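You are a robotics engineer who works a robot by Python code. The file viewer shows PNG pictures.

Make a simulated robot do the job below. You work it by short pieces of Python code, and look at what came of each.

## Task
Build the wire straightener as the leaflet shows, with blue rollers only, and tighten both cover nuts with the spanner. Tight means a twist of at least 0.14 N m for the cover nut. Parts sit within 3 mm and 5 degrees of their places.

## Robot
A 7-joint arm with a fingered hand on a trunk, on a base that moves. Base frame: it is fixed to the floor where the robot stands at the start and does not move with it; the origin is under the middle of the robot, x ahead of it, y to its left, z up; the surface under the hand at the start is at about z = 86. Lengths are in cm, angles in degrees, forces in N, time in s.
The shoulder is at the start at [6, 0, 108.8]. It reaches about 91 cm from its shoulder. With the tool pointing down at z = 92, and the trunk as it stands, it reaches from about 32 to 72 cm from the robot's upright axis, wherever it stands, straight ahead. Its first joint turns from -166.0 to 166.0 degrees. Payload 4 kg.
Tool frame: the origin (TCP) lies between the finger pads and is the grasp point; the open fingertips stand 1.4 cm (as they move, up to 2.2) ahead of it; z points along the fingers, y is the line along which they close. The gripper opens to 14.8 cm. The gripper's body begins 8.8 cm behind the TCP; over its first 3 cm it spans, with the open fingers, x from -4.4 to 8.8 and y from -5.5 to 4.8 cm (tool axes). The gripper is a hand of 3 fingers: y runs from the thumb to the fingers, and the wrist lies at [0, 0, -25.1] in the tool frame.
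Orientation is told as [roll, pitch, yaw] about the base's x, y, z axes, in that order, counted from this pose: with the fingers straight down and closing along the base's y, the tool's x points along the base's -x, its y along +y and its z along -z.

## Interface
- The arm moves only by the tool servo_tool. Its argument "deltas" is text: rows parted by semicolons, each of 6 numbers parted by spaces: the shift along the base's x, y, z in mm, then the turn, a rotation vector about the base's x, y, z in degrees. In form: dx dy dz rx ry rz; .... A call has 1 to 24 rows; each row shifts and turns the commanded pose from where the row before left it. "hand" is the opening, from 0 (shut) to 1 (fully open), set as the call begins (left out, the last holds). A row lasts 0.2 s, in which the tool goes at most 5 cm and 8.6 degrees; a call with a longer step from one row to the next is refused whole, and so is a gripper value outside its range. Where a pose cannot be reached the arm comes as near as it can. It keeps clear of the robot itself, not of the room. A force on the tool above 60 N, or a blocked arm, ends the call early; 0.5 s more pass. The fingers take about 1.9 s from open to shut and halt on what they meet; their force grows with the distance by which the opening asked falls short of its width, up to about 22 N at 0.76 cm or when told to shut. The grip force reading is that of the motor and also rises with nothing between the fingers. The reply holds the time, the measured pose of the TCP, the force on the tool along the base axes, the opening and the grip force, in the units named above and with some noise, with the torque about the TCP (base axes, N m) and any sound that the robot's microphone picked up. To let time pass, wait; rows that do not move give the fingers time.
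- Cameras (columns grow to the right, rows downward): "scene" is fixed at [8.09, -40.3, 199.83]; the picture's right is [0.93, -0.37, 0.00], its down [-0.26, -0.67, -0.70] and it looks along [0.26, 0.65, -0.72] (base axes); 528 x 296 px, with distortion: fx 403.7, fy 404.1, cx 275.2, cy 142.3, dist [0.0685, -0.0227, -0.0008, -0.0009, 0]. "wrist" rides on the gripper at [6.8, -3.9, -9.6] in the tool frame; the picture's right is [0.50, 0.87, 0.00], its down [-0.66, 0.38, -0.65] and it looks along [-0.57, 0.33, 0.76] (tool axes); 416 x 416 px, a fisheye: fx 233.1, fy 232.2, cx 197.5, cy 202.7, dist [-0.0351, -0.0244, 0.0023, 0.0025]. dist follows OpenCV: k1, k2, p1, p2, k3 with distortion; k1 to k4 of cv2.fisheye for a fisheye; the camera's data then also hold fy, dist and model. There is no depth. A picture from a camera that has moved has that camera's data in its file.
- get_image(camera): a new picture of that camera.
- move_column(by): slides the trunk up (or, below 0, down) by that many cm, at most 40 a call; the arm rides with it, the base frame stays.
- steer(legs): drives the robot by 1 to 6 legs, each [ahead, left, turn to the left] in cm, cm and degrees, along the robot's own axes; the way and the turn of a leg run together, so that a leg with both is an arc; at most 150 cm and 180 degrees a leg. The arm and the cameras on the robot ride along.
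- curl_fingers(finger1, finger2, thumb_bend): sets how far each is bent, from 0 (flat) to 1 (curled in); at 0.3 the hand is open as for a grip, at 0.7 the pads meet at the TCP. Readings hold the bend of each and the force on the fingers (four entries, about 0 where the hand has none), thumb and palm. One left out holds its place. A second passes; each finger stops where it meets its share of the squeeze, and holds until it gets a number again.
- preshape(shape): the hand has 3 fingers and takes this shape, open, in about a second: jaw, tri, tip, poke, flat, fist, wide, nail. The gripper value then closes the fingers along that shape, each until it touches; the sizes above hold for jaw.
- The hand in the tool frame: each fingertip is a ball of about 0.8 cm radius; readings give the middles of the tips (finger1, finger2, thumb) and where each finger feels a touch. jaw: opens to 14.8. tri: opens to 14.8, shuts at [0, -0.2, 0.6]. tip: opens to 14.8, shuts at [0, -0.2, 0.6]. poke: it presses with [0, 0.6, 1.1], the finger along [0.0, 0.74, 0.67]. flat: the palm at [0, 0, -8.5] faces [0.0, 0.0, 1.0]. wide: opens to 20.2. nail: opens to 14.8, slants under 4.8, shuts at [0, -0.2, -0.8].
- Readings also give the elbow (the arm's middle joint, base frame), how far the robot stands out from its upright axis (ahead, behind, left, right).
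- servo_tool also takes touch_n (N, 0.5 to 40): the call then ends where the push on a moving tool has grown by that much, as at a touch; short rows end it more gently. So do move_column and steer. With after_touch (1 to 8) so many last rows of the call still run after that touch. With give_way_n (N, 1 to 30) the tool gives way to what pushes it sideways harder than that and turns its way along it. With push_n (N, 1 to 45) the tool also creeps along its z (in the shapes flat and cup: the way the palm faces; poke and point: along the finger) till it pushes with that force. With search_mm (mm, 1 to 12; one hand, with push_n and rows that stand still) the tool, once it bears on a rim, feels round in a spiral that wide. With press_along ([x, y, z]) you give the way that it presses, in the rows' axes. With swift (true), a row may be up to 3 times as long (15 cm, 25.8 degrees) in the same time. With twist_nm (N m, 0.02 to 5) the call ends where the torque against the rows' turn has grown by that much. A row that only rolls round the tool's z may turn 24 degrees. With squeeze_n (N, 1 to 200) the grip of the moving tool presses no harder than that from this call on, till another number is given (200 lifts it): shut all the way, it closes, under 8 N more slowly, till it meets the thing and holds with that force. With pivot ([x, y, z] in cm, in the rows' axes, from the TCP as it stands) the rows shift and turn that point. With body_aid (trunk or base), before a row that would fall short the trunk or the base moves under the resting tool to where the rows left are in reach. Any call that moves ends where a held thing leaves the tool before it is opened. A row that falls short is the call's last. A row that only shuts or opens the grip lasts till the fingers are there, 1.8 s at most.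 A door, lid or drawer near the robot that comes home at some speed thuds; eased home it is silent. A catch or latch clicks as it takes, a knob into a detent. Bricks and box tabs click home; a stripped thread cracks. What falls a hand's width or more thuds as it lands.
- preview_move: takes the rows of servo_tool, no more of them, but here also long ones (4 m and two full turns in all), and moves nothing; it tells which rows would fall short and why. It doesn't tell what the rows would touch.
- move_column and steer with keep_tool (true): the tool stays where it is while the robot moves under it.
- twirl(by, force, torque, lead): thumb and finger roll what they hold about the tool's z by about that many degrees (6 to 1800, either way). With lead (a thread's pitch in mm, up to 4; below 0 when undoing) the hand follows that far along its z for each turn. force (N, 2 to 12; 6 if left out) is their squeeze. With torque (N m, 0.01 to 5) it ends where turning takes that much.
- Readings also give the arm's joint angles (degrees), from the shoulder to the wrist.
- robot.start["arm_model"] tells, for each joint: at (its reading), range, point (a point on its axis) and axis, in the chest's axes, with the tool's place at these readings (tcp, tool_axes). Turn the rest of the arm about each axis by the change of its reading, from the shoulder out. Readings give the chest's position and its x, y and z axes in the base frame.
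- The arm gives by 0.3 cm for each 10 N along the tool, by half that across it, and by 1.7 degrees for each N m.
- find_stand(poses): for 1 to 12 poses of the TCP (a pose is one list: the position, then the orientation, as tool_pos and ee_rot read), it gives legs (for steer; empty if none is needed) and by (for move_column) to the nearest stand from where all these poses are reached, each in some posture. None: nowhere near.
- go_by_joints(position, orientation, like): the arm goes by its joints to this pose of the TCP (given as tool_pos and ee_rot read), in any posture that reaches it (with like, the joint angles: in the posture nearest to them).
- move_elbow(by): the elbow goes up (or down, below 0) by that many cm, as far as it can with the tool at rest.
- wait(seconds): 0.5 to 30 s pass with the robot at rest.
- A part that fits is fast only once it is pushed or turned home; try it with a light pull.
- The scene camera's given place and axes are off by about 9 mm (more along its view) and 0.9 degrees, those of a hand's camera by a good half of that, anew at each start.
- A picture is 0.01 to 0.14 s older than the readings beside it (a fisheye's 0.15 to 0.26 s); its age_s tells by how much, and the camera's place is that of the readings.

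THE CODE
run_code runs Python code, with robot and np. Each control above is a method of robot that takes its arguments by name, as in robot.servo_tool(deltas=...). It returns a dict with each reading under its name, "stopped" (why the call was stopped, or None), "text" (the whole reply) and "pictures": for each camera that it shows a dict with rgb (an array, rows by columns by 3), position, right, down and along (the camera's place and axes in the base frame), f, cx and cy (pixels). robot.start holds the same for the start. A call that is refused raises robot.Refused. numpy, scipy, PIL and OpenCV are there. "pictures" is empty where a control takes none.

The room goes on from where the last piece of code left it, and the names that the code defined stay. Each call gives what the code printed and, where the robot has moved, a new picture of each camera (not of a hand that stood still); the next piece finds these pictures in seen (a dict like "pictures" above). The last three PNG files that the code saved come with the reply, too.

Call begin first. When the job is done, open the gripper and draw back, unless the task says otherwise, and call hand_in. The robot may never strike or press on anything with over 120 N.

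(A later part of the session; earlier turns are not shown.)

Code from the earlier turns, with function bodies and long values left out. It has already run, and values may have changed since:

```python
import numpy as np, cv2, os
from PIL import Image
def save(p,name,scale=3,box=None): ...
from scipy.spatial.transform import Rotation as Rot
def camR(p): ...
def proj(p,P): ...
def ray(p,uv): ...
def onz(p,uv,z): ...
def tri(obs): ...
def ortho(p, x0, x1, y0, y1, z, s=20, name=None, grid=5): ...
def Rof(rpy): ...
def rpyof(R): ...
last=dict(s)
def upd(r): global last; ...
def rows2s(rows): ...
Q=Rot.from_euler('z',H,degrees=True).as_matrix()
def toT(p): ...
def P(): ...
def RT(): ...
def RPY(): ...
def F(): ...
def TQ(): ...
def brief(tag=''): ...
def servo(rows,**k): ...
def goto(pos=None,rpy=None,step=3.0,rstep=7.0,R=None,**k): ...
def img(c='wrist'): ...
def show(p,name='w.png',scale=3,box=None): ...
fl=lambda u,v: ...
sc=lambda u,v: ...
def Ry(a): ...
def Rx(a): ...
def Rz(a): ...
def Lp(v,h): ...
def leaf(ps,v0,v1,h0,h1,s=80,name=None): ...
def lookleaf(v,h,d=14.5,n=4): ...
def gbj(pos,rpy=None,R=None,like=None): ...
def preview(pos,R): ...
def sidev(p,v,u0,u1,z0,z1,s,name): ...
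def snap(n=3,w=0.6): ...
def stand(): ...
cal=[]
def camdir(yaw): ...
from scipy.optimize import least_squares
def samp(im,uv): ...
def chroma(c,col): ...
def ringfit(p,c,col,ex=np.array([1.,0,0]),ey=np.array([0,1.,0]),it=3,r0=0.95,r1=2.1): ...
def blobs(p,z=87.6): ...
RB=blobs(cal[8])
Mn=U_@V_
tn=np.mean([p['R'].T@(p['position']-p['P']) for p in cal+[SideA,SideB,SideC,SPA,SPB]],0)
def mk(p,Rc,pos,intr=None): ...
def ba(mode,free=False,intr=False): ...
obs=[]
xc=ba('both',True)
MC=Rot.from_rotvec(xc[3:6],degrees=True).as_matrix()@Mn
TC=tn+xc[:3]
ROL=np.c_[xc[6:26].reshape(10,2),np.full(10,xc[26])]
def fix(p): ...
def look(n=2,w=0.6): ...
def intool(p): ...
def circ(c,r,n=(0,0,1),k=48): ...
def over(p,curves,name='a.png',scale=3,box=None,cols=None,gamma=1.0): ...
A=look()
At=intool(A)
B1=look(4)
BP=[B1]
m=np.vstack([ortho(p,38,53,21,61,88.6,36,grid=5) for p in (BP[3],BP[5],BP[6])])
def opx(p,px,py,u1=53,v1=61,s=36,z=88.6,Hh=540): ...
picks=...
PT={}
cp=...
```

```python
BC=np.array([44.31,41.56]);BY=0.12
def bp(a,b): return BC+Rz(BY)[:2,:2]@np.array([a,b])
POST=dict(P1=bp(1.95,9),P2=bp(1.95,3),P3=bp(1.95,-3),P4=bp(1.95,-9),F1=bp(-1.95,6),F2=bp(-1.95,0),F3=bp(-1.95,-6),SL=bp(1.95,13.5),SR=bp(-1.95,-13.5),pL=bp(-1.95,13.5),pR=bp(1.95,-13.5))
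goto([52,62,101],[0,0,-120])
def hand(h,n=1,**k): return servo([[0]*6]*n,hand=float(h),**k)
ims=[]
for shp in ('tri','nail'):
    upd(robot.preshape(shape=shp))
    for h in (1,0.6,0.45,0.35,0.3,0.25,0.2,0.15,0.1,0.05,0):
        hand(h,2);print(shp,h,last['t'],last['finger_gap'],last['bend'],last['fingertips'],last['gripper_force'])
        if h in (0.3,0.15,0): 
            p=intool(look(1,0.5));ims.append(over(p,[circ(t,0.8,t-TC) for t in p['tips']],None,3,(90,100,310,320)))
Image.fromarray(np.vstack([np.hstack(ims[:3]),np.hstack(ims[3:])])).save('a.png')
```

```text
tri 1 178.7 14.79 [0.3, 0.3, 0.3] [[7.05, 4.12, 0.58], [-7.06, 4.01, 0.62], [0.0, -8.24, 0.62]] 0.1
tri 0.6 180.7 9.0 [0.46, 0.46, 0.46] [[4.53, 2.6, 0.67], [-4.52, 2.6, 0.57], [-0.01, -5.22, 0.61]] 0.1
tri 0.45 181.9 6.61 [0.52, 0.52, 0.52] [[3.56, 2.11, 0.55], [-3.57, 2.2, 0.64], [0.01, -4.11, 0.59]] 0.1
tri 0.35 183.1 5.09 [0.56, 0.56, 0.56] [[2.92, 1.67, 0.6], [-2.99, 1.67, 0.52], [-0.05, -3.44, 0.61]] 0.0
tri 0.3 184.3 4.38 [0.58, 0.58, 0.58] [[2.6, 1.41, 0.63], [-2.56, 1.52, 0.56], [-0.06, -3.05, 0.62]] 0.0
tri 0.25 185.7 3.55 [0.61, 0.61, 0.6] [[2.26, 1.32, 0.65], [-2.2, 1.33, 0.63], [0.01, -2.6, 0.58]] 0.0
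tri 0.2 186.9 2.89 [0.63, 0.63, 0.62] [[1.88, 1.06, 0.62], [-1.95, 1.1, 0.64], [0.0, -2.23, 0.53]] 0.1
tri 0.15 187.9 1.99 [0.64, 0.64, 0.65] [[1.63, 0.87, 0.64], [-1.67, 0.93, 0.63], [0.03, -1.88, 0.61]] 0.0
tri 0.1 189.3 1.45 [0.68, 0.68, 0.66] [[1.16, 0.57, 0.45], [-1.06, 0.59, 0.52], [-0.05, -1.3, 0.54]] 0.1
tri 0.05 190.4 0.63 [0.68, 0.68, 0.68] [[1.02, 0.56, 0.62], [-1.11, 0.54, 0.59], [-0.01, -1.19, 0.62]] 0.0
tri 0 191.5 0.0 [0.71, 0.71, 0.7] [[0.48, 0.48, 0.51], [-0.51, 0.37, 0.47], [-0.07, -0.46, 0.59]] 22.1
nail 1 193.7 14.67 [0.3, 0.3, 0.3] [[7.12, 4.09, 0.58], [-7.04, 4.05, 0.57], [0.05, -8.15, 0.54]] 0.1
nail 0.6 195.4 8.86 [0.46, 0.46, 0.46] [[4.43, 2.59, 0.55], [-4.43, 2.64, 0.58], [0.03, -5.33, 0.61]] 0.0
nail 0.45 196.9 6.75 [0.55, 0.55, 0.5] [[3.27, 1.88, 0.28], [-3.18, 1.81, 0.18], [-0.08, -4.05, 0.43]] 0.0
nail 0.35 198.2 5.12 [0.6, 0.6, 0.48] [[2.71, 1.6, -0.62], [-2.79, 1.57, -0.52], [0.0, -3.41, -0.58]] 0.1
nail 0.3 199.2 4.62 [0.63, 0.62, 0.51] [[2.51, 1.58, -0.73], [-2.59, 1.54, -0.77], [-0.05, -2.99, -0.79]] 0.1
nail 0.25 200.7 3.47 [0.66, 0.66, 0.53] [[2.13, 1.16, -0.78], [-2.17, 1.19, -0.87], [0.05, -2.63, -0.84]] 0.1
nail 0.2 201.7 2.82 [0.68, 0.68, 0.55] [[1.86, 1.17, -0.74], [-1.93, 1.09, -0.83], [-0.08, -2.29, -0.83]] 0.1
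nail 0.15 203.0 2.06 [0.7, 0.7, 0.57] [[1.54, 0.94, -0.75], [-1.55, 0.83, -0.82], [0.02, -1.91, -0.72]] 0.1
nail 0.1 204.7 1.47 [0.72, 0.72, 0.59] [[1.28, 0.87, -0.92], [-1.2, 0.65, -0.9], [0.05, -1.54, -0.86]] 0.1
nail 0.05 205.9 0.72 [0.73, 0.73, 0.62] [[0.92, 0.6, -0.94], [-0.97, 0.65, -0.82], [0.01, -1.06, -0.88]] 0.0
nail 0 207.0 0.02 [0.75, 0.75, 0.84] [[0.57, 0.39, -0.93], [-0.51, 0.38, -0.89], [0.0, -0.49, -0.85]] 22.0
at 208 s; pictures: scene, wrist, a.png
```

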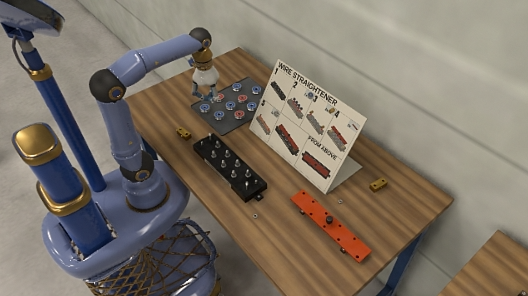

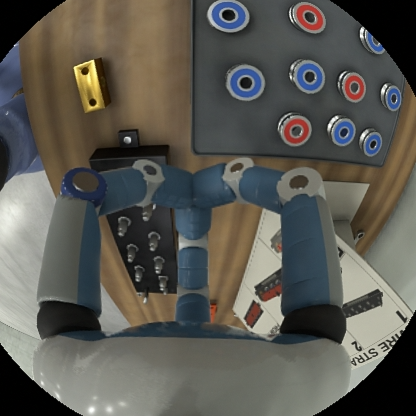

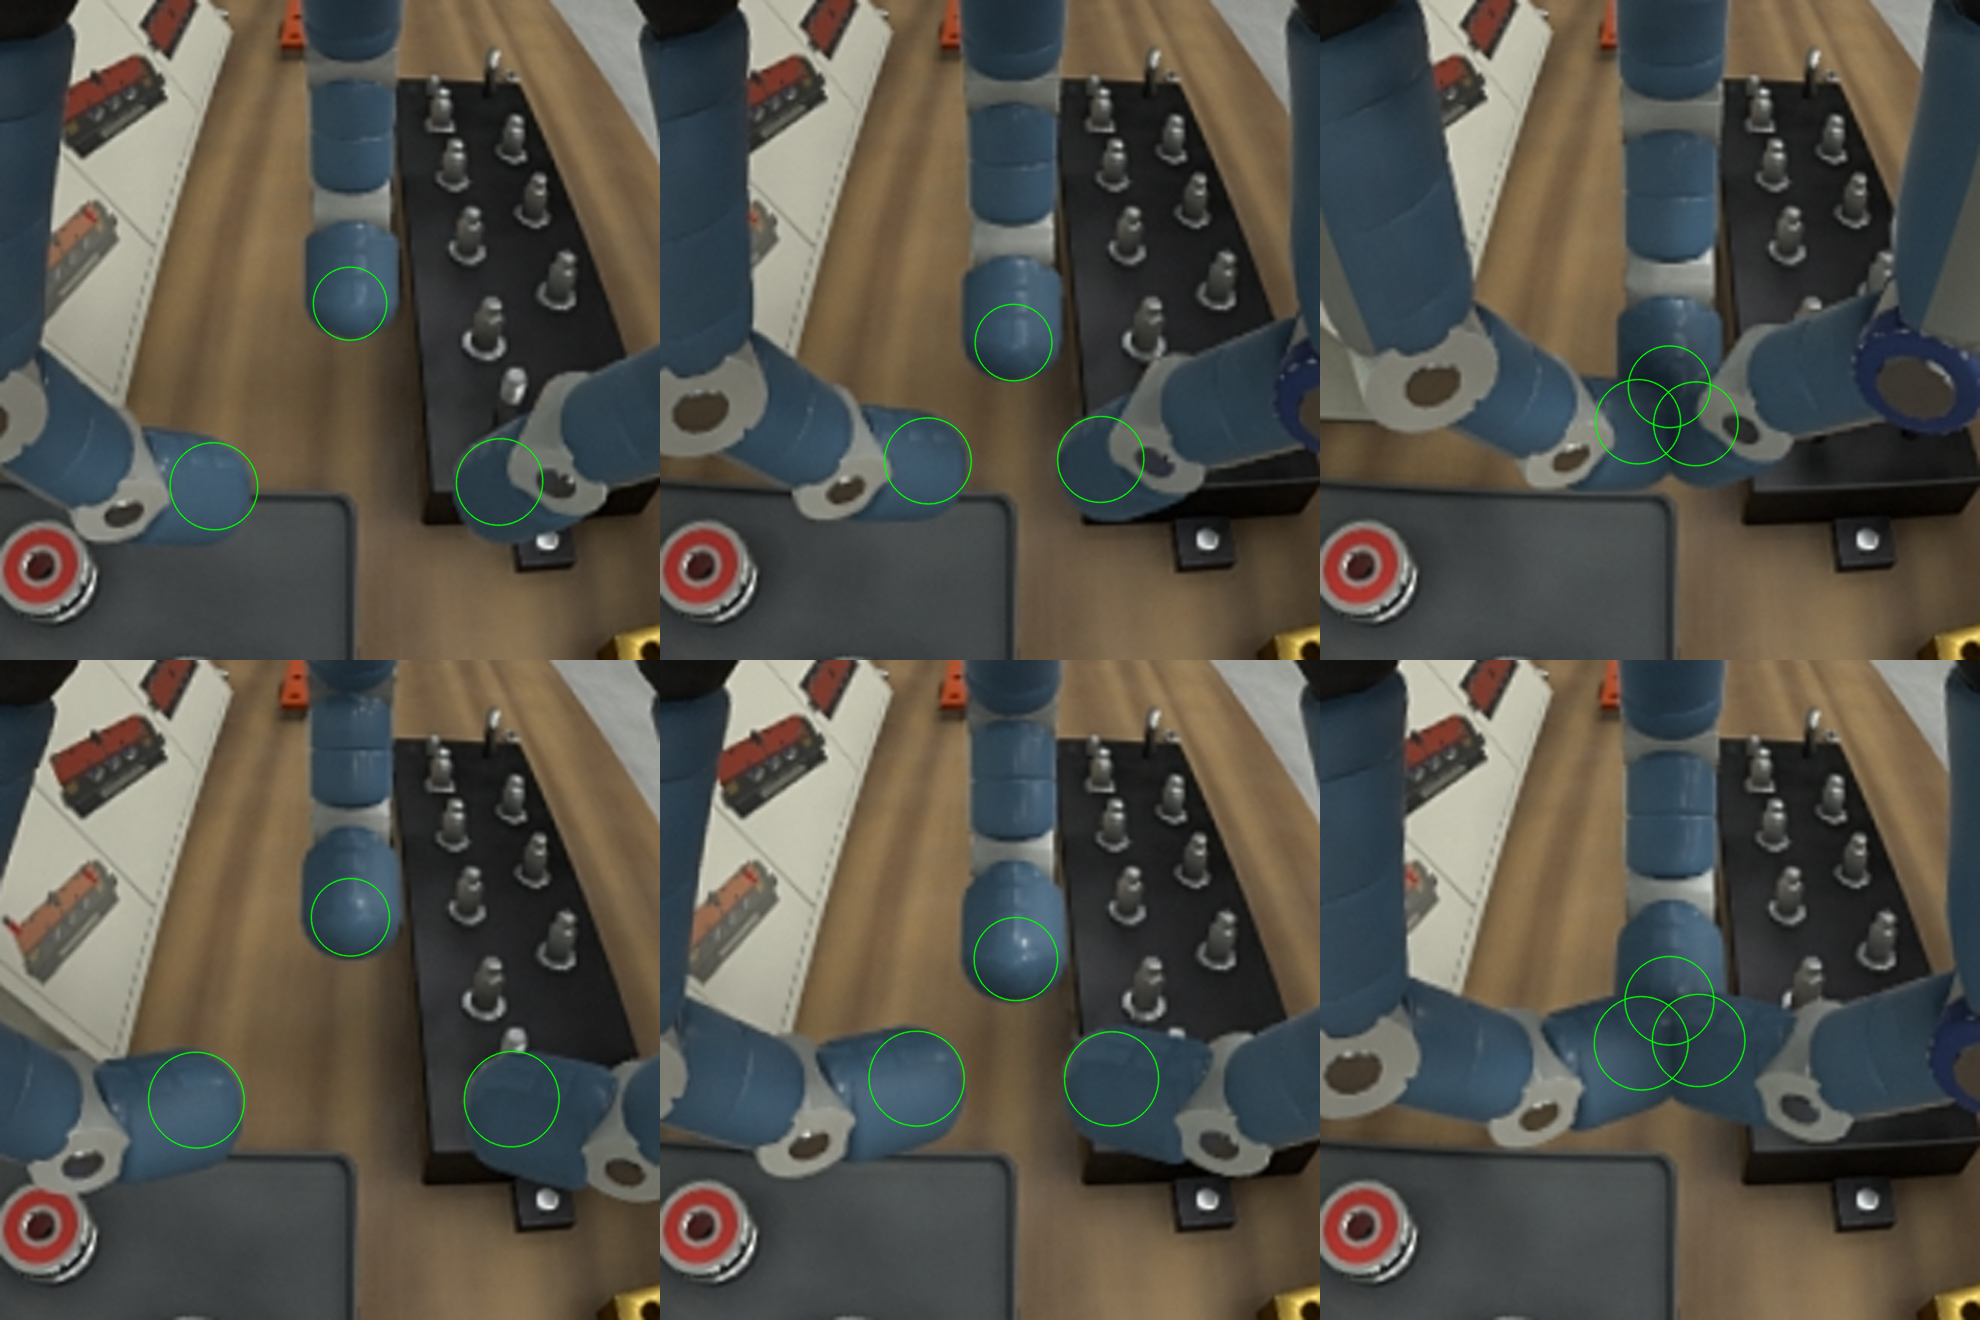

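```python
upd(robot.preshape(shape='tri'));goto([62,67,97],[0,0,-30])
COL=[b[2] for b in RB];present=[True]*10
def pnp(p):
    ob=[]
    for j in range(10):
        if not present[j]: continue
        f=ringfit(p,ROL[j],COL[j])
        if f and f[2]<0.05 and f[3]>68: ob.append((j,proj(p,f[0])))
    def mkp(x):
        Rt=Rot.from_rotvec(x[3:],degrees=True).as_matrix()@p['R'];Pt=p['P']+x[:3]
        return mk(p,MC@Rt.T,Pt+Rt@TC),Pt,Rt
    f=least_squares(lambda x:np.r_[np.concatenate([proj(mkp(x)[0],ROL[j])-uv for j,uv in ob])/0.08,x/[.2,.2,.2,.15,.15,.15]],np.zeros(6))
    return mkp(f.x)[1],rpyof(mkp(f.x)[2]),len(ob)
for d in [(0,0,0),(0,0,0),(1,0,0),(1,0,0),(1,0,0),(-1,0,0),(-1,0,0),(-1,0,0),(0,1,0),(0,1,0),(0,-1,0),(0,-1,0),(0,0,-10),(0,0,10),(30,0,0),(-30,0,0),(0,30,0),(0,-30,0)]:
    servo([list(d)+[0,0,0]]);p=look(1,0.5);a,b,n=pnp(p);print(d,'read',P().round(2),'avg',p['P'].round(2),'pnp',a.round(2),b.round(2),n,last['joint angles'])
```

```text
(0, 0, 0) read [61.97 66.97 97.23] avg [62.02 66.97 97.16] pnp [62.01 66.88 97.12] [ -0.18   0.15 -30.16] 10 [4.0, 13.5, 17.4, 84.5, -4.1, 82.9, -46.6]
(0, 0, 0) read [61.97 66.97 97.23] avg [62.02 66.97 97.16] pnp [62.01 66.87 97.12] [ -0.17   0.15 -30.16] 10 [4.0, 13.5, 17.4, 84.5, -4.1, 82.9, -46.6]
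(1, 0, 0) read [61.97 66.99 97.19] avg [61.98 66.93 97.17] pnp [62.02 66.88 97.19] [ -0.18   0.15 -30.18] 10 [4.0, 13.5, 17.4, 84.3, -4.1, 83.0, -46.6]
(1, 0, 0) read [62.18 66.88 97.1 ] avg [62.16 66.9  97.15] pnp [62.16 66.91 97.16] [ -0.17   0.16 -30.17] 10 [3.9, 13.8, 17.4, 84.0, -4.1, 83.1, -46.5]
(1, 0, 0) read [62.38 66.95 97.31] avg [62.39 66.89 97.28] pnp [62.31 66.93 97.24] [ -0.16   0.16 -30.17] 10 [3.9, 14.1, 17.4, 83.5, -4.2, 83.3, -46.5]
(-1, 0, 0) read [62.21 67.07 97.22] avg [62.22 67.01 97.24] pnp [62.23 67.   97.22] [ -0.17   0.13 -30.17] 10 [3.8, 14.0, 17.5, 83.7, -4.2, 83.2, -46.4]
(-1, 0, 0) read [62.12 67.01 97.21] avg [62.14 66.96 97.28] pnp [62.1  66.99 97.19] [ -0.17   0.14 -30.18] 10 [3.8, 13.7, 17.5, 84.1, -4.1, 83.1, -46.4]
(-1, 0, 0) read [61.93 67.   97.21] avg [61.99 66.98 97.25] pnp [61.96 66.99 97.17] [ -0.18   0.15 -30.18] 10 [3.9, 13.5, 17.5, 84.5, -4.0, 82.9, -46.4]
(0, 1, 0) read [61.9  66.99 97.08] avg [61.92 67.03 97.2 ] pnp [61.89 67.06 97.25] [ -0.18   0.14 -30.17] 10 [3.8, 13.4, 17.5, 84.5, -4.0, 83.1, -46.3]
(0, 1, 0) read [61.96 67.16 97.16] avg [61.99 67.17 97.18] pnp [61.97 67.16 97.19] [ -0.18   0.15 -30.17] 10 [3.7, 13.6, 17.5, 84.3, -4.1, 83.0, -46.2]
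(0, -1, 0) read [61.86 66.95 97.23] avg [61.89 67.   97.3 ] pnp [61.98 67.03 97.27] [ -0.18   0.15 -30.18] 10 [3.8, 13.5, 17.5, 84.2, -4.1, 83.1, -46.4]
(0, -1, 0) read [61.86 66.95 97.23] avg [61.89 67.   97.3 ] pnp [61.98 67.02 97.27] [ -0.18   0.15 -30.17] 10 [3.8, 13.5, 17.5, 84.2, -4.1, 83.1, -46.4]
(0, 0, -10) read [61.98 67.02 96.22] avg [61.9  67.04 96.27] pnp [61.97 67.01 96.21] [ -0.17   0.15 -30.19] 9 [3.9, 13.6, 17.4, 86.0, -4.1, 81.3, -46.4]
(0, 0, 10) read [61.98 67.05 97.35] avg [62.03 67.08 97.29] pnp [61.98 67.01 97.17] [ -0.18   0.13 -30.18] 10 [3.8, 13.5, 17.4, 84.3, -4.1, 83.1, -46.4]
(30, 0, 0) read [64.83 67.04 97.13] avg [64.91 67.   97.17] pnp [64.87 66.93 97.19] [ -0.15   0.18 -30.16] 10 [3.0, 18.8, 17.2, 77.2, -5.5, 85.1, -46.3]
(-30, 0, 0) read [61.88 67.14 97.34] avg [61.98 67.03 97.35] pnp [61.91 67.03 97.26] [ -0.17   0.13 -30.18] 10 [3.8, 13.4, 17.4, 84.4, -4.0, 83.1, -46.4]
(0, 30, 0) read [61.86 69.82 97.06] avg [61.87 69.82 97.19] pnp [61.89 69.84 97.26] [ -0.19   0.2  -30.17] 10 [0.9, 14.5, 18.6, 83.1, -4.6, 83.4, -42.4]
(0, -30, 0) read [61.77 66.99 97.25] avg [61.84 66.98 97.29] pnp [61.9  66.9  97.34] [ -0.2    0.14 -30.19] 10 [3.8, 13.3, 17.3, 84.4, -4.0, 83.2, -46.6]
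at 229 s; pictures: scene, wrist
```

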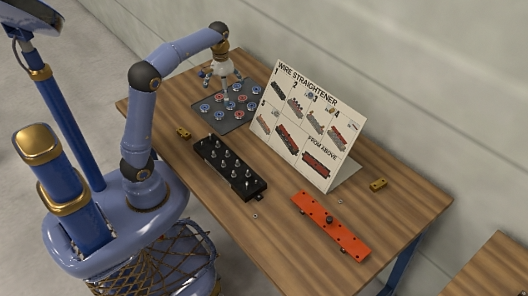

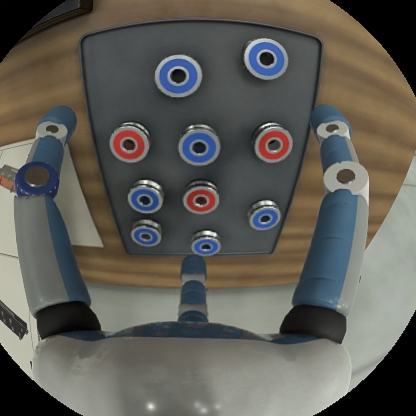

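```python
def fdirs(yaw): return np.array([[np.cos(np.radians(yaw+a)),np.sin(np.radians(yaw+a))] for a in (150,30,-90)])
def clear(j,yaw,r=3.6):
    f=ROL[j,:2]+r*fdirs(yaw)
    return min([np.linalg.norm(f-ROL[k,:2],axis=1).min()-2-1.05 for k in range(10) if k!=j and present[k]])
for j in range(7): print(j,ROL[j].round(1),[(y,round(clear(j,y),1)) for y in range(-140,-10,15)])
def est():
    p=fix(img());return p['P'],p['R']
def settle(pos,rpy=None,R=None,tol=0.08,n=3,**k):
    R=Rof(rpy) if R is None else R
    goto(pos,R=R,**k)
    for i in range(n):
        upd(robot.wait(seconds=0.5));p,Rr=est();d=np.array(pos)-p;rv=Rot.from_matrix(R@Rr.T).as_rotvec(degrees=True)
        if np.abs(d).max()<tol and np.abs(rv).max()<0.3: break
        servo([list(d*10)+list(rv)])
    return p
def down(dz,stepmm=1.0,touch=3,**k):
    n=int(np.ceil(abs(dz)*10/stepmm));row=[0,0,-dz*10/n,0,0,0]
    while n>0:
        m=min(n,24);r=servo([row]*m,touch_n=touch,**k);n-=m
        if r['stopped']:break
    return r
j=5
goto([ROL[j,0],ROL[j,1],94],[0,0,-30],hand=0.37);settle([ROL[j,0],ROL[j,1],90.2],[0,0,-30]);A=look();brief()
r=down(1.6,3);brief();r=down(1.4,0.7,2.5);brief();print(r['text']);upd(robot.wait(seconds=1));print(last['text']);B=look()
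show(A,'a.png',4,(80,80,320,300));show(B,'b.png',4,(80,80,320,300))
```

```text
0 [78.7 68.4 88. ] [(-140, np.float64(1.5)), (-125, np.float64(1.6)), (-110, np.float64(2.0)), (-95, np.float64(1.6)), (-80, np.float64(1.5)), (-65, np.float64(1.8)), (-50, np.float64(2.5)), (-35, np.float64(1.9)), (-20, np.float64(1.5))]
1 [76.7 60.5 88. ] [(-140, np.float64(1.3)), (-125, np.float64(0.4)), (-110, np.float64(-0.2)), (-95, np.float64(-0.4)), (-80, np.float64(-0.1)), (-65, np.float64(0.7)), (-50, np.float64(1.6)), (-35, np.float64(2.2)), (-20, np.float64(1.3))]
2 [73.5 75.5 88. ] [(-140, np.float64(1.7)), (-125, np.float64(2.0)), (-110, np.float64(2.5)), (-95, np.float64(2.3)), (-80, np.float64(2.2)), (-65, np.float64(2.5)), (-50, np.float64(2.5)), (-35, np.float64(2.0)), (-20, np.float64(1.7))]
3 [70.5 61.4 88. ] [(-140, np.float64(-0.1)), (-125, np.float64(0.7)), (-110, np.float64(1.0)), (-95, np.float64(0.4)), (-80, np.float64(0.1)), (-65, np.float64(-0.4)), (-50, np.float64(-0.2)), (-35, np.float64(-0.4)), (-20, np.float64(-0.1))]
4 [64.2 67.4 88. ] [(-140, np.float64(-0.1)), (-125, np.float64(0.1)), (-110, np.float64(0.4)), (-95, np.float64(0.9)), (-80, np.float64(0.6)), (-65, np.float64(0.7)), (-50, np.float64(0.4)), (-35, np.float64(-0.1)), (-20, np.float64(-0.1))]
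5 [57.2 65.6 88. ] [(-140, np.float64(0.6)), (-125, np.float64(0.7)), (-110, np.float64(1.2)), (-95, np.float64(2.0)), (-80, np.float64(1.7)), (-65, np.float64(1.4)), (-50, np.float64(1.0)), (-35, np.float64(0.9)), (-20, np.float64(0.6))]
6 [55.2 73.  88. ] [(-140, np.float64(2.0)), (-125, np.float64(1.4)), (-110, np.float64(1.0)), (-95, np.float64(1.1)), (-80, np.float64(1.6)), (-65, np.float64(2.3)), (-50, np.float64(2.8)), (-35, np.float64(2.2)), (-20, np.float64(2.0))]
 t 234.9 P [57.34 65.64 90.22] rpy [ -0.   -0.1 -29.7] F [-1.3  0.2  0.1] T [ 0.03 -0.01  0.  ] gap 5.5 gf 0.1 stop None
 t 236.6 P [57.28 65.63 88.62] rpy [  0.    0.  -29.7] F [ 0.7 -0.1 -0.2] T [-0.02 -0.    0.  ] gap 5.52 gf 0.1 stop None
 t 239.7 P [57.36 65.73 87.85] rpy [  0.    0.  -29.7] F [ 0.1 -0.3  0.9] T [ 0.01  0.03 -0.01] gap 5.53 gf 0.0 stop stopped in row 13: the force on the tool changed by as much as was asked; the commanded pose now lies on the row's line, as far along as the tool got
t: 239.7
tool_pos: [33.96, 80.36, 87.85]
ee_rot: [0.0, 0.0, -11.5]
force: [0.2, -0.3, 0.9]
ft_torque: [0.0, 0.03, -0.01]
finger_gap: 5.53
gripper_force: 0.0
shape: tri
bend: [0.55, 0.55, 0.55]
finger forces: [0.8, 0.1, 0.0, 0.0, 0.0, 0.0]
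fingertips: [[3.1, 1.83, 0.59], [-3.13, 1.71, 0.63], [0.01, -3.58, 0.63]]
touch: [[3.05, 1.74, 1.53], -, -]
joint angles: [5.6, 7.8, 16.5, 108.2, -2.4, 64.3, -48.8]
elbow: [7.17, 65.34, 123.64]
joints allow a turn about the tool's z of: [220.0, -130.0]
trunk travel left (down, up): [-34.4, 24.6]
robot x, y, heading: [-6.24, 61.0, 17.9]
stands out: [51.4, 34.4, 34.0, 31.2]
chest position: [-6.18, 60.69, 90.93]
chest axes: [[0.9515, 0.3078, 0.0], [-0.3078, 0.9515, -0.0001], [0.0, 0.0001, 1.0]]
stopped in row 13: the force on the tool changed by as much as was asked; the commanded pose now lies on the row's line, as far along as the tool got
t: 240.7
tool_pos: [33.96, 80.36, 87.85]
ee_rot: [0.0, 0.0, -11.5]
force: [-0.2, 0.3, -0.2]
mean force: [0.0, -0.06, 1.01]
ft_torque: [0.02, 0.06, 0.0]
finger_gap: 5.53
gripper_force: 0.0
shape: tri
bend: [0.55, 0.55, 0.55]
finger forces: [0.8, 0.0, 0.0, 0.0, 0.0, 0.1]
fingertips: [[3.1, 1.83, 0.59], [-3.13, 1.71, 0.63], [0.01, -3.58, 0.63]]
touch: [[2.98, 1.67, 1.51], -, -]
joint angles: [5.5, 7.8, 16.5, 108.2, -2.4, 64.3, -48.8]
elbow: [7.17, 65.34, 123.64]
trunk travel left (down, up): [-34.4, 24.6]
robot x, y, heading: [-6.24, 61.0, 17.9]
stands out: [51.4, 34.4, 34.0, 31.2]
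chest position: [-6.18, 60.69, 90.93]
chest axes: [[0.9515, 0.3078, 0.0], [-0.3078, 0.9515, -0.0001], [0.0, 0.0001, 1.0]]
at 241 s; pictures: scene, wrist, a.png, b.png
```

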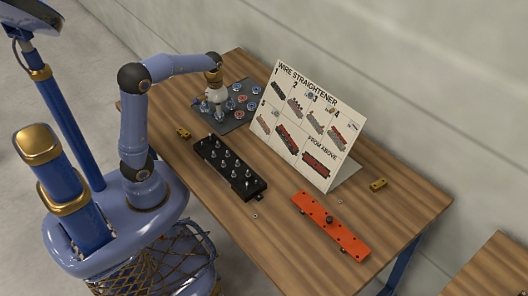

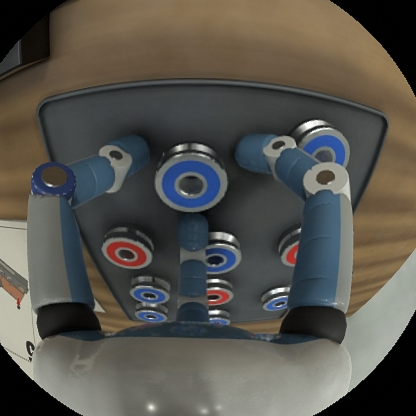

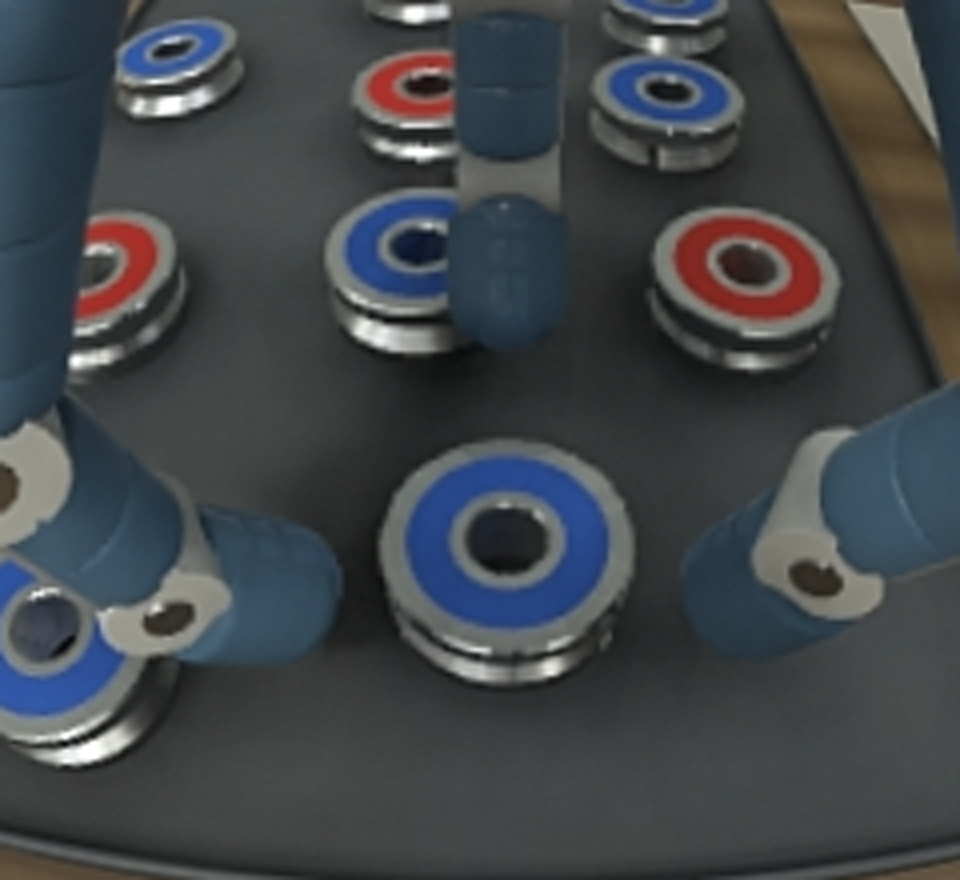

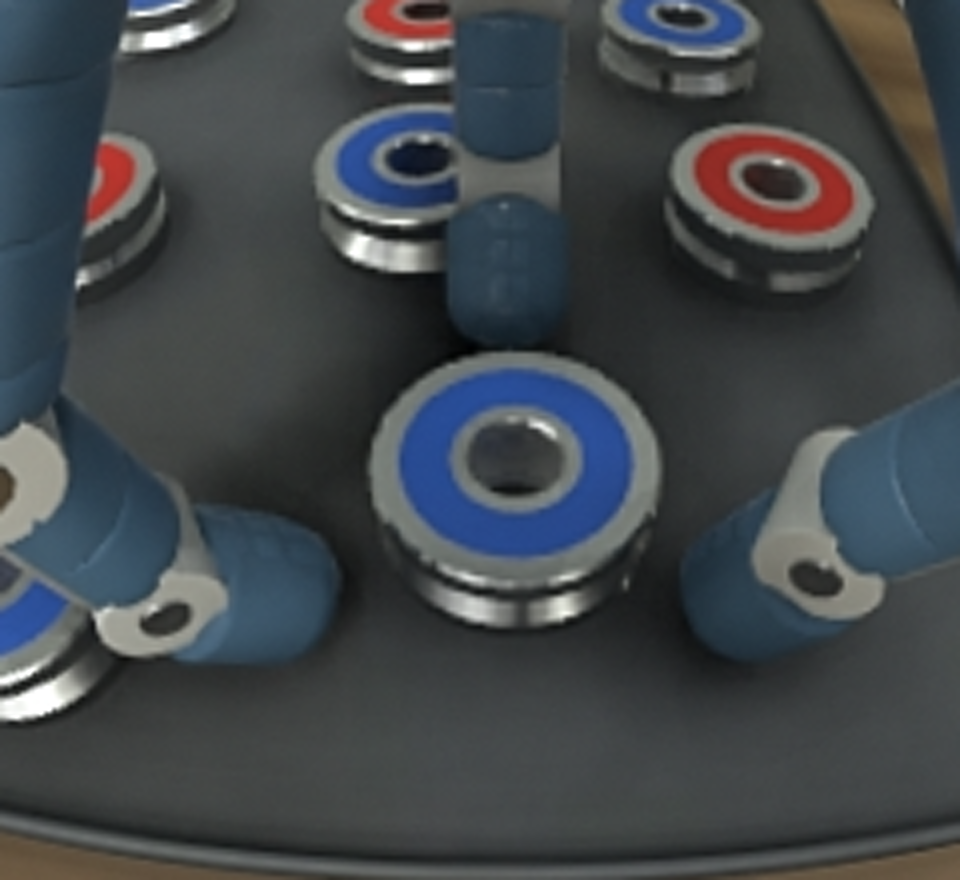

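```python
servo([[-1.0,-0.7,1.2,0,0,0]]);r=hand(0,3,squeeze_n=10);print(r['text'])
A=look();servo([[0,0,4,0,0,0]]*3+[[0,0,15,0,0,0]]*4);B=look(3);print(last['text'])
RR=np.median([ringfit(fix(cal[i]),ROL[k],COL[k])[1] for i,k,_ in obs]);print('ring radius',RR)
def held(p,c0=(0,0,-0.1)):
    q=intool(p);f=ringfit(q,c0,'b',it=3)
    if f is None: return None
    c=TC+(f[0]-TC)*RR/f[1]
    # full fit with tilt
    th=np.linspace(0,2*np.pi,90,endpoint=False);rs=np.linspace(0.95,2.1,80)
    D=np.c_[np.cos(th),np.sin(th),0*th];uv=proj(q,c+D[:,None,:]*rs[None,:,None]);g=chroma(samp(q['rgb'],uv),'b');top=np.median(g.max(1));E=[]
    for i in range(90):
        j=int(np.argmax(g[i]>0.75*top));b=np.nonzero(g[i,j:]<0.5*top)[0]
        if len(b) and g[i,j]>0.75*top:
            b=b[0]+j;k=(g[i,b-1]-0.5*top)/(g[i,b-1]-g[i,b]);E.append(uv[i,b-1]*(1-k)+uv[i,b]*k)
    ry=ray(q,np.array(E))
    def res(x):
        n=np.array([x[3],x[4],1]);n/=np.linalg.norm(n);t=((x[:3]-TC)@n)/(ry@n);return np.linalg.norm(TC+ry*t[:,None]-x[:3],axis=1)-RR
    f=least_squares(res,np.r_[c,0,0],loss='soft_l1',f_scale=0.02)
    return c,f.x[:3],np.degrees(f.x[3:]),np.sqrt(np.mean(f.fun**2))
print(held(A),held(B));show(B,'b.png',4,(80,80,320,300))
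```

```text
t: 243.4
tool_pos: [33.84, 80.16, 87.91]
ee_rot: [0.0, -0.1, -11.5]
force: [0.2, 0.0, 0.0]
mean force: [-0.31, 0.17, 0.35]
ft_torque: [-0.04, 0.0, -0.01]
finger_gap: 3.56
gripper_force: 6.8
shape: tri
bend: [0.61, 0.61, 0.6]
finger forces: [6.4, 5.7, 0.0, 0.0, 5.6, 0.0]
fingertips: [[2.14, 1.2, 0.51], [-2.17, 1.16, 0.58], [-0.01, -2.58, 0.67]]
touch: [[1.58, 1.05, 0.62], [-1.75, 0.93, 0.61], [0.1, -1.97, 0.66]]
joint angles: [5.7, 7.6, 16.4, 108.4, -2.4, 64.3, -49.0]
elbow: [6.9, 65.17, 123.73]
joints allow a turn about the tool's z of: [220.0, -120.0]
trunk travel left (down, up): [-34.4, 24.6]
robot x, y, heading: [-6.24, 61.0, 17.9]
stands out: [50.7, 34.4, 34.0, 31.2]
chest position: [-6.17, 60.7, 90.93]
chest axes: [[0.9515, 0.3078, -0.0001], [-0.3078, 0.9515, -0.0001], [0.0, 0.0001, 1.0]]
t: 246.4
tool_pos: [33.92, 80.1, 95.21]
ee_rot: [0.0, -0.1, -11.5]
force: [0.6, 0.8, -0.9]
mean force: [0.13, 0.05, -0.9]
ft_torque: [-0.02, -0.01, 0.0]
finger_gap: 3.57
gripper_force: 9.4
shape: tri
bend: [0.61, 0.61, 0.6]
finger forces: [8.7, 8.4, 0.0, 0.0, 8.6, 0.0]
fingertips: [[2.14, 1.2, 0.51], [-2.1, 1.28, 0.56], [0.04, -2.52, 0.49]]
touch: [[1.61, 1.04, 0.65], [-1.69, 0.94, 0.52], [0.12, -1.97, 0.43]]
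joint angles: [5.9, 4.6, 16.2, 98.7, -1.3, 76.9, -50.1]
elbow: [5.35, 64.66, 124.25]
trunk travel left (down, up): [-34.4, 24.6]
robot x, y, heading: [-6.24, 61.0, 17.9]
stands out: [50.7, 34.4, 34.0, 31.2]
chest position: [-6.17, 60.7, 90.93]
chest axes: [[0.9515, 0.3078, -0.0001], [-0.3078, 0.9515, -0.0001], [0.0001, 0.0001, 1.0]]
ring radius 1.5842382553749643
(array([-0.0386669 , -0.0383862 , -0.05666466]), array([-0.05238933, -0.03270607, -0.03463074]), array([-0.14834505,  0.44876099]), np.float64(0.00529305069398387)) (array([ 0.01480678, -0.02260185, -0.09959811]), array([-0.02144389, -0.00129021, -0.0379241 ]), array([-0.95953017,  0.14633808]), np.float64(0.005475817318336535))
at 246 s; pictures: scene, wrist, b.png
```

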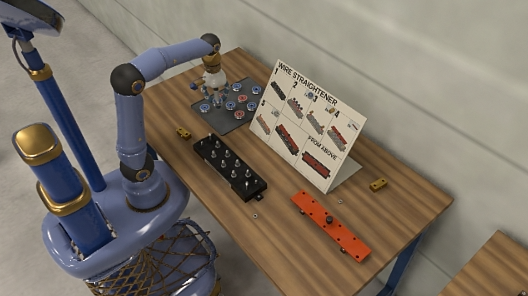

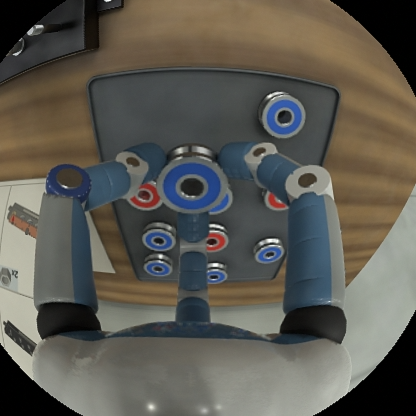

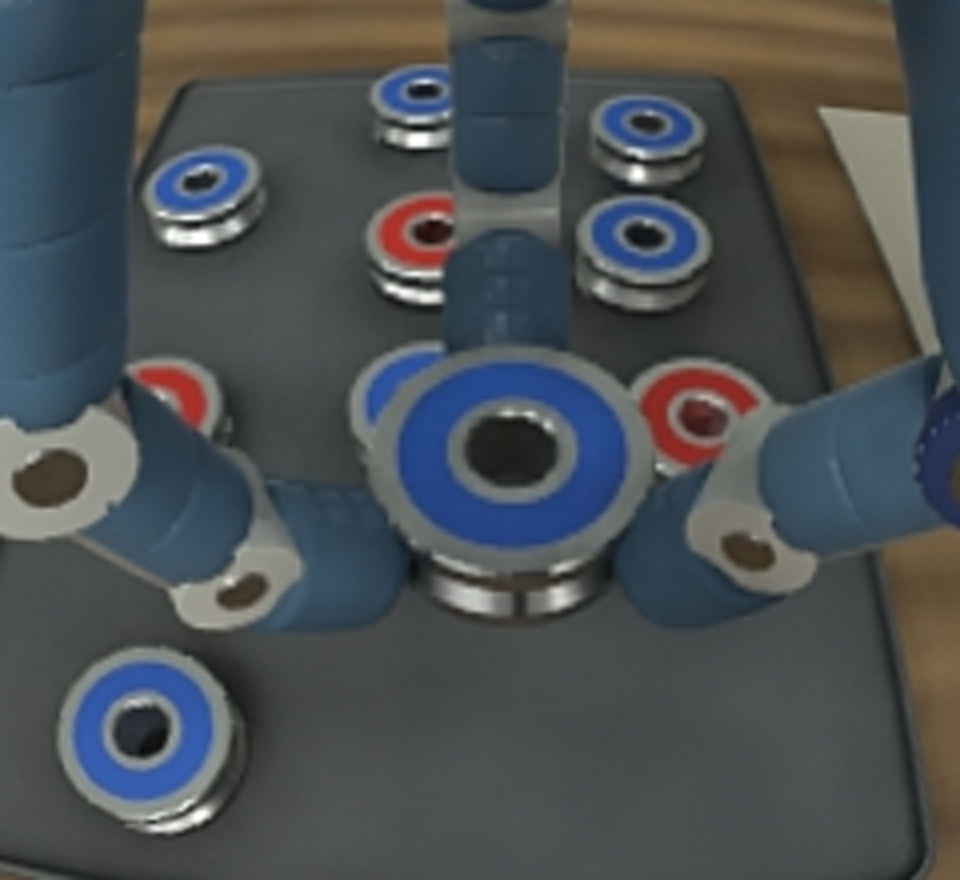

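```python
present[5]=False
def mf(t=0.6):
    upd(robot.wait(seconds=t));return Q.T@np.array(last['mean force'])
def postcurves(keys=('P1','P2','P3','P4','F1','F2','F3')):
    cs=[]
    for k in keys:
        c=POST[k];cs+= [circ([c[0],c[1],91.73],0.33),circ([c[0],c[1],89.28],0.92)]
    return cs
k='P4';yaw=-95
goto([52,55,97],[0,0,-60]);goto([POST[k][0],POST[k][1],96.5],[0,0,yaw]);p=settle([POST[k][0],POST[k][1],93.8],[0,0,yaw],tol=0.06);A=look(3);print(p,A['P'],held(A),mf())
over(A,postcurves(),'a.png',4,(60,40,340,300))
```

```text
[46.3006232  32.53950366 93.83106551] [46.30063785 32.53949884 93.83106393] (array([ 0.00327947, -0.00096821, -0.10239322]), array([-0.05255115,  0.03100598, -0.00784913]), array([-1.45549407,  0.39635075]), np.float64(0.004382561224138408)) [ 0.    0.   -1.24]
at 254 s; pictures: scene, wrist, a.png
```

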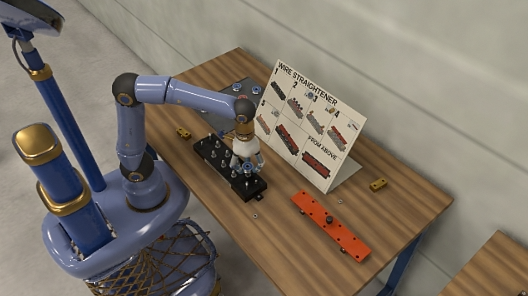

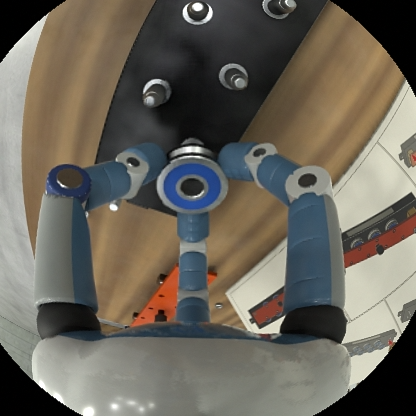

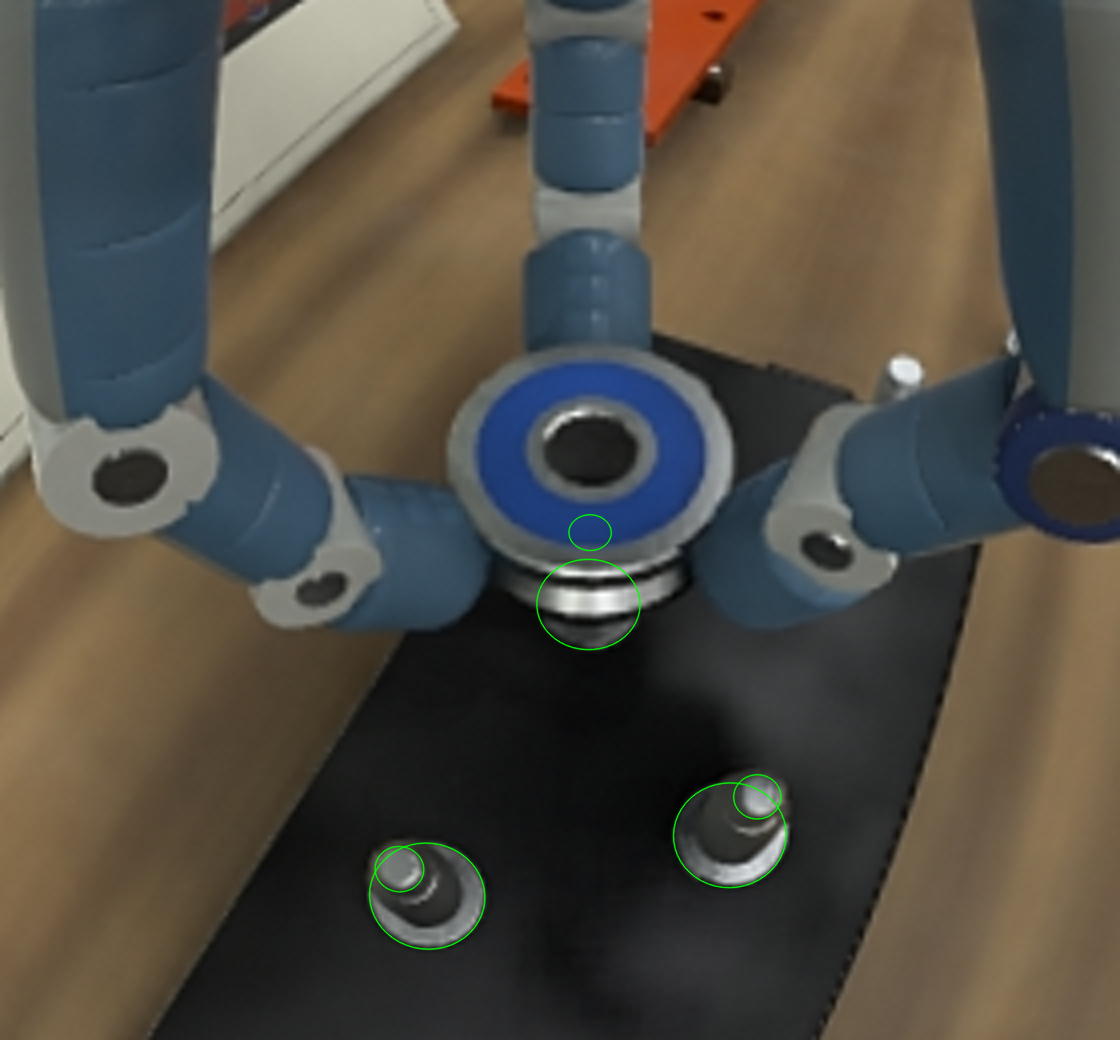

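```python
r=down(3.1,1.3,3);brief();print(mf(),last['finger forces']);A=look();print(A['P'],held(A));over(A,postcurves(),'a.png',4,(60,40,340,300));
```

```text
t 257.4 P [46.37 32.67 92.47] rpy [  0.1  -0.1 -94.8] F [-1.5 -1.4 -1.5] T [ 0.01  0.03 -0.01] gap 3.52 gf 9.7 stop stopped in row 13: the force on the tool changed by as much as was asked; the commanded pose now lies on the row's line, as far along as the tool got
[-2.47592588 -0.03861365  0.18      ] [8.1, 8.1, 0.1, 0.1, 10.3, 0.1]
[46.4276282  32.58590997 92.44391605] (array([ 0.03467329, -0.05961702, -0.12570796]), array([-0.04769933, -0.00685488,  0.01810986]), array([-2.87066839, -0.45316107]), np.float64(0.004697977187793551))
at 259 s; pictures: scene, wrist, a.png
```

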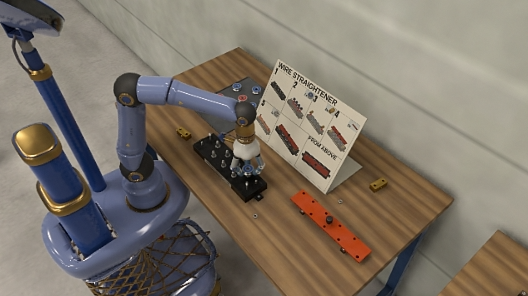

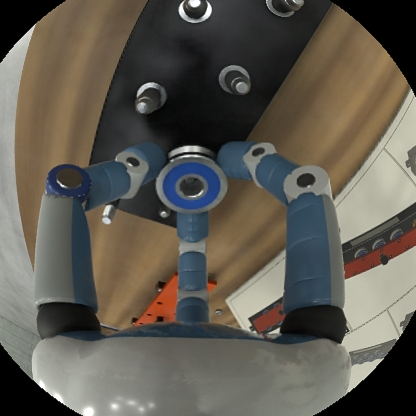

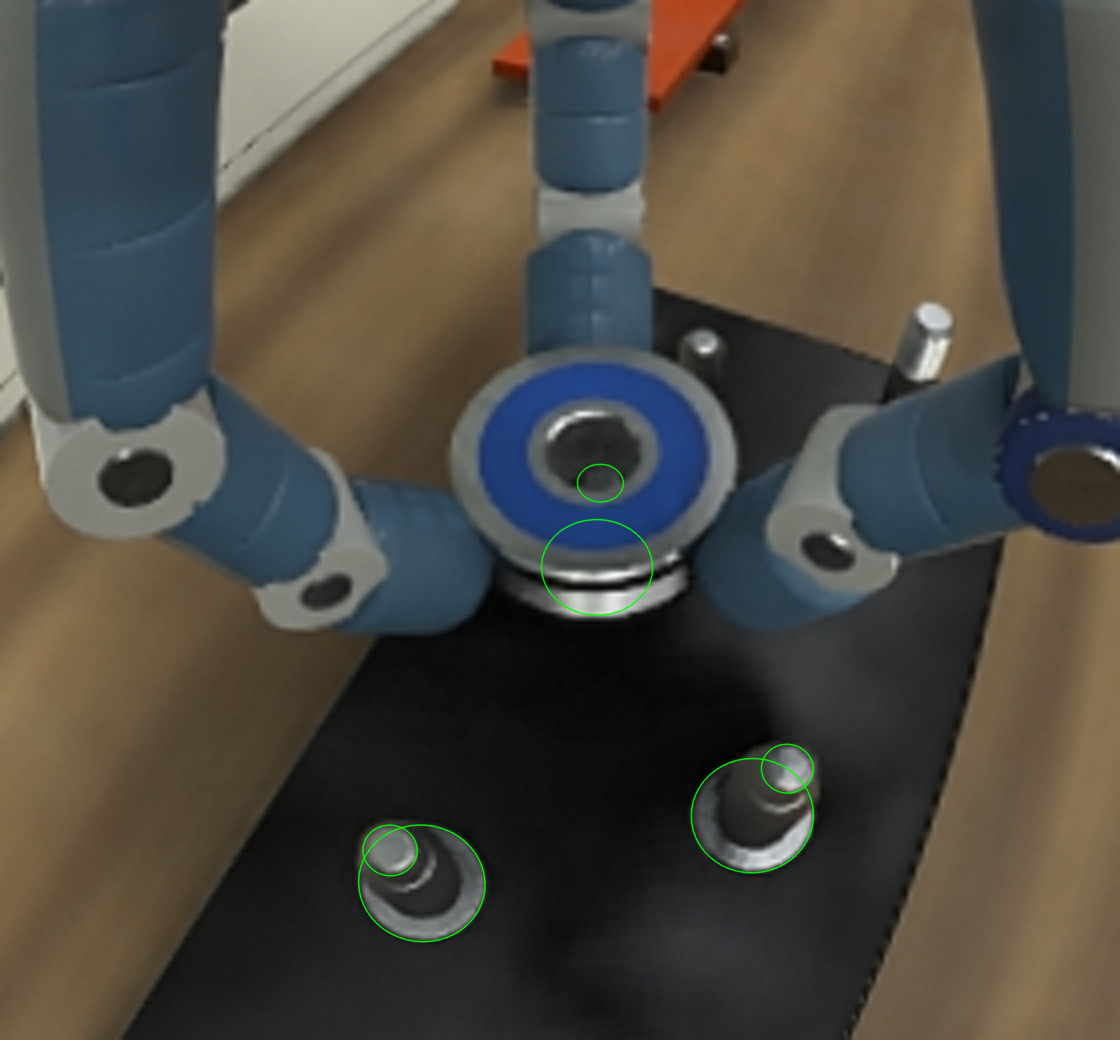

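```python
def insert(zt,f0=np.zeros(3),gain=0.4,fz=3.0,maxit=10,step=1.2,touch=3,verbose=True,**k):
    for it in range(maxit):
        f=mf(0.6)-f0;p=P()
        if verbose: print('  z',p.round(2),'f',f.round(1),'T',TQ().round(2))
        if p[2]<zt+0.12 and f[2]>1.0: return True
        if p[2]<zt-0.15: return True
        lat=np.clip(f[:2]*gain,-1.0,1.0) if np.linalg.norm(f[:2])>0.9 else np.zeros(2)
        if f[2]>fz and not lat.any(): return False
        if lat.any(): servo([[lat[0],lat[1],1.0 if f[2]>fz else 0,0,0,0]],**k)
        down(max(0.15,p[2]-zt+0.25),step,touch,**k)
    return False
ok=insert(90.9,np.array([0,0,-1.2]));print(ok);A=look();print(A['P'],held(A));over(A,postcurves(),'a.png',4,(60,40,340,300));
```

```text
z [46.42 32.68 92.47] f [-3.4 -0.3  1.4] T [-0.    0.06  0.04]
  z [46.32 32.54 90.9 ] f [-0.9 -0.4  0.2] T [-0.04  0.03  0.03]
  z [46.32 32.57 90.86] f [-0.5 -0.9  2.4] T [-0.04 -0.02  0.02]
True
[46.38246654 32.57240921 90.87543903] (array([-0.02893357, -0.0177148 , -0.0888504 ]), array([-0.08070734,  0.01192466, -0.00144845]), array([-1.3492352 ,  0.29927098]), np.float64(0.00438343393291529))
at 267 s; pictures: scene, wrist, a.png
```

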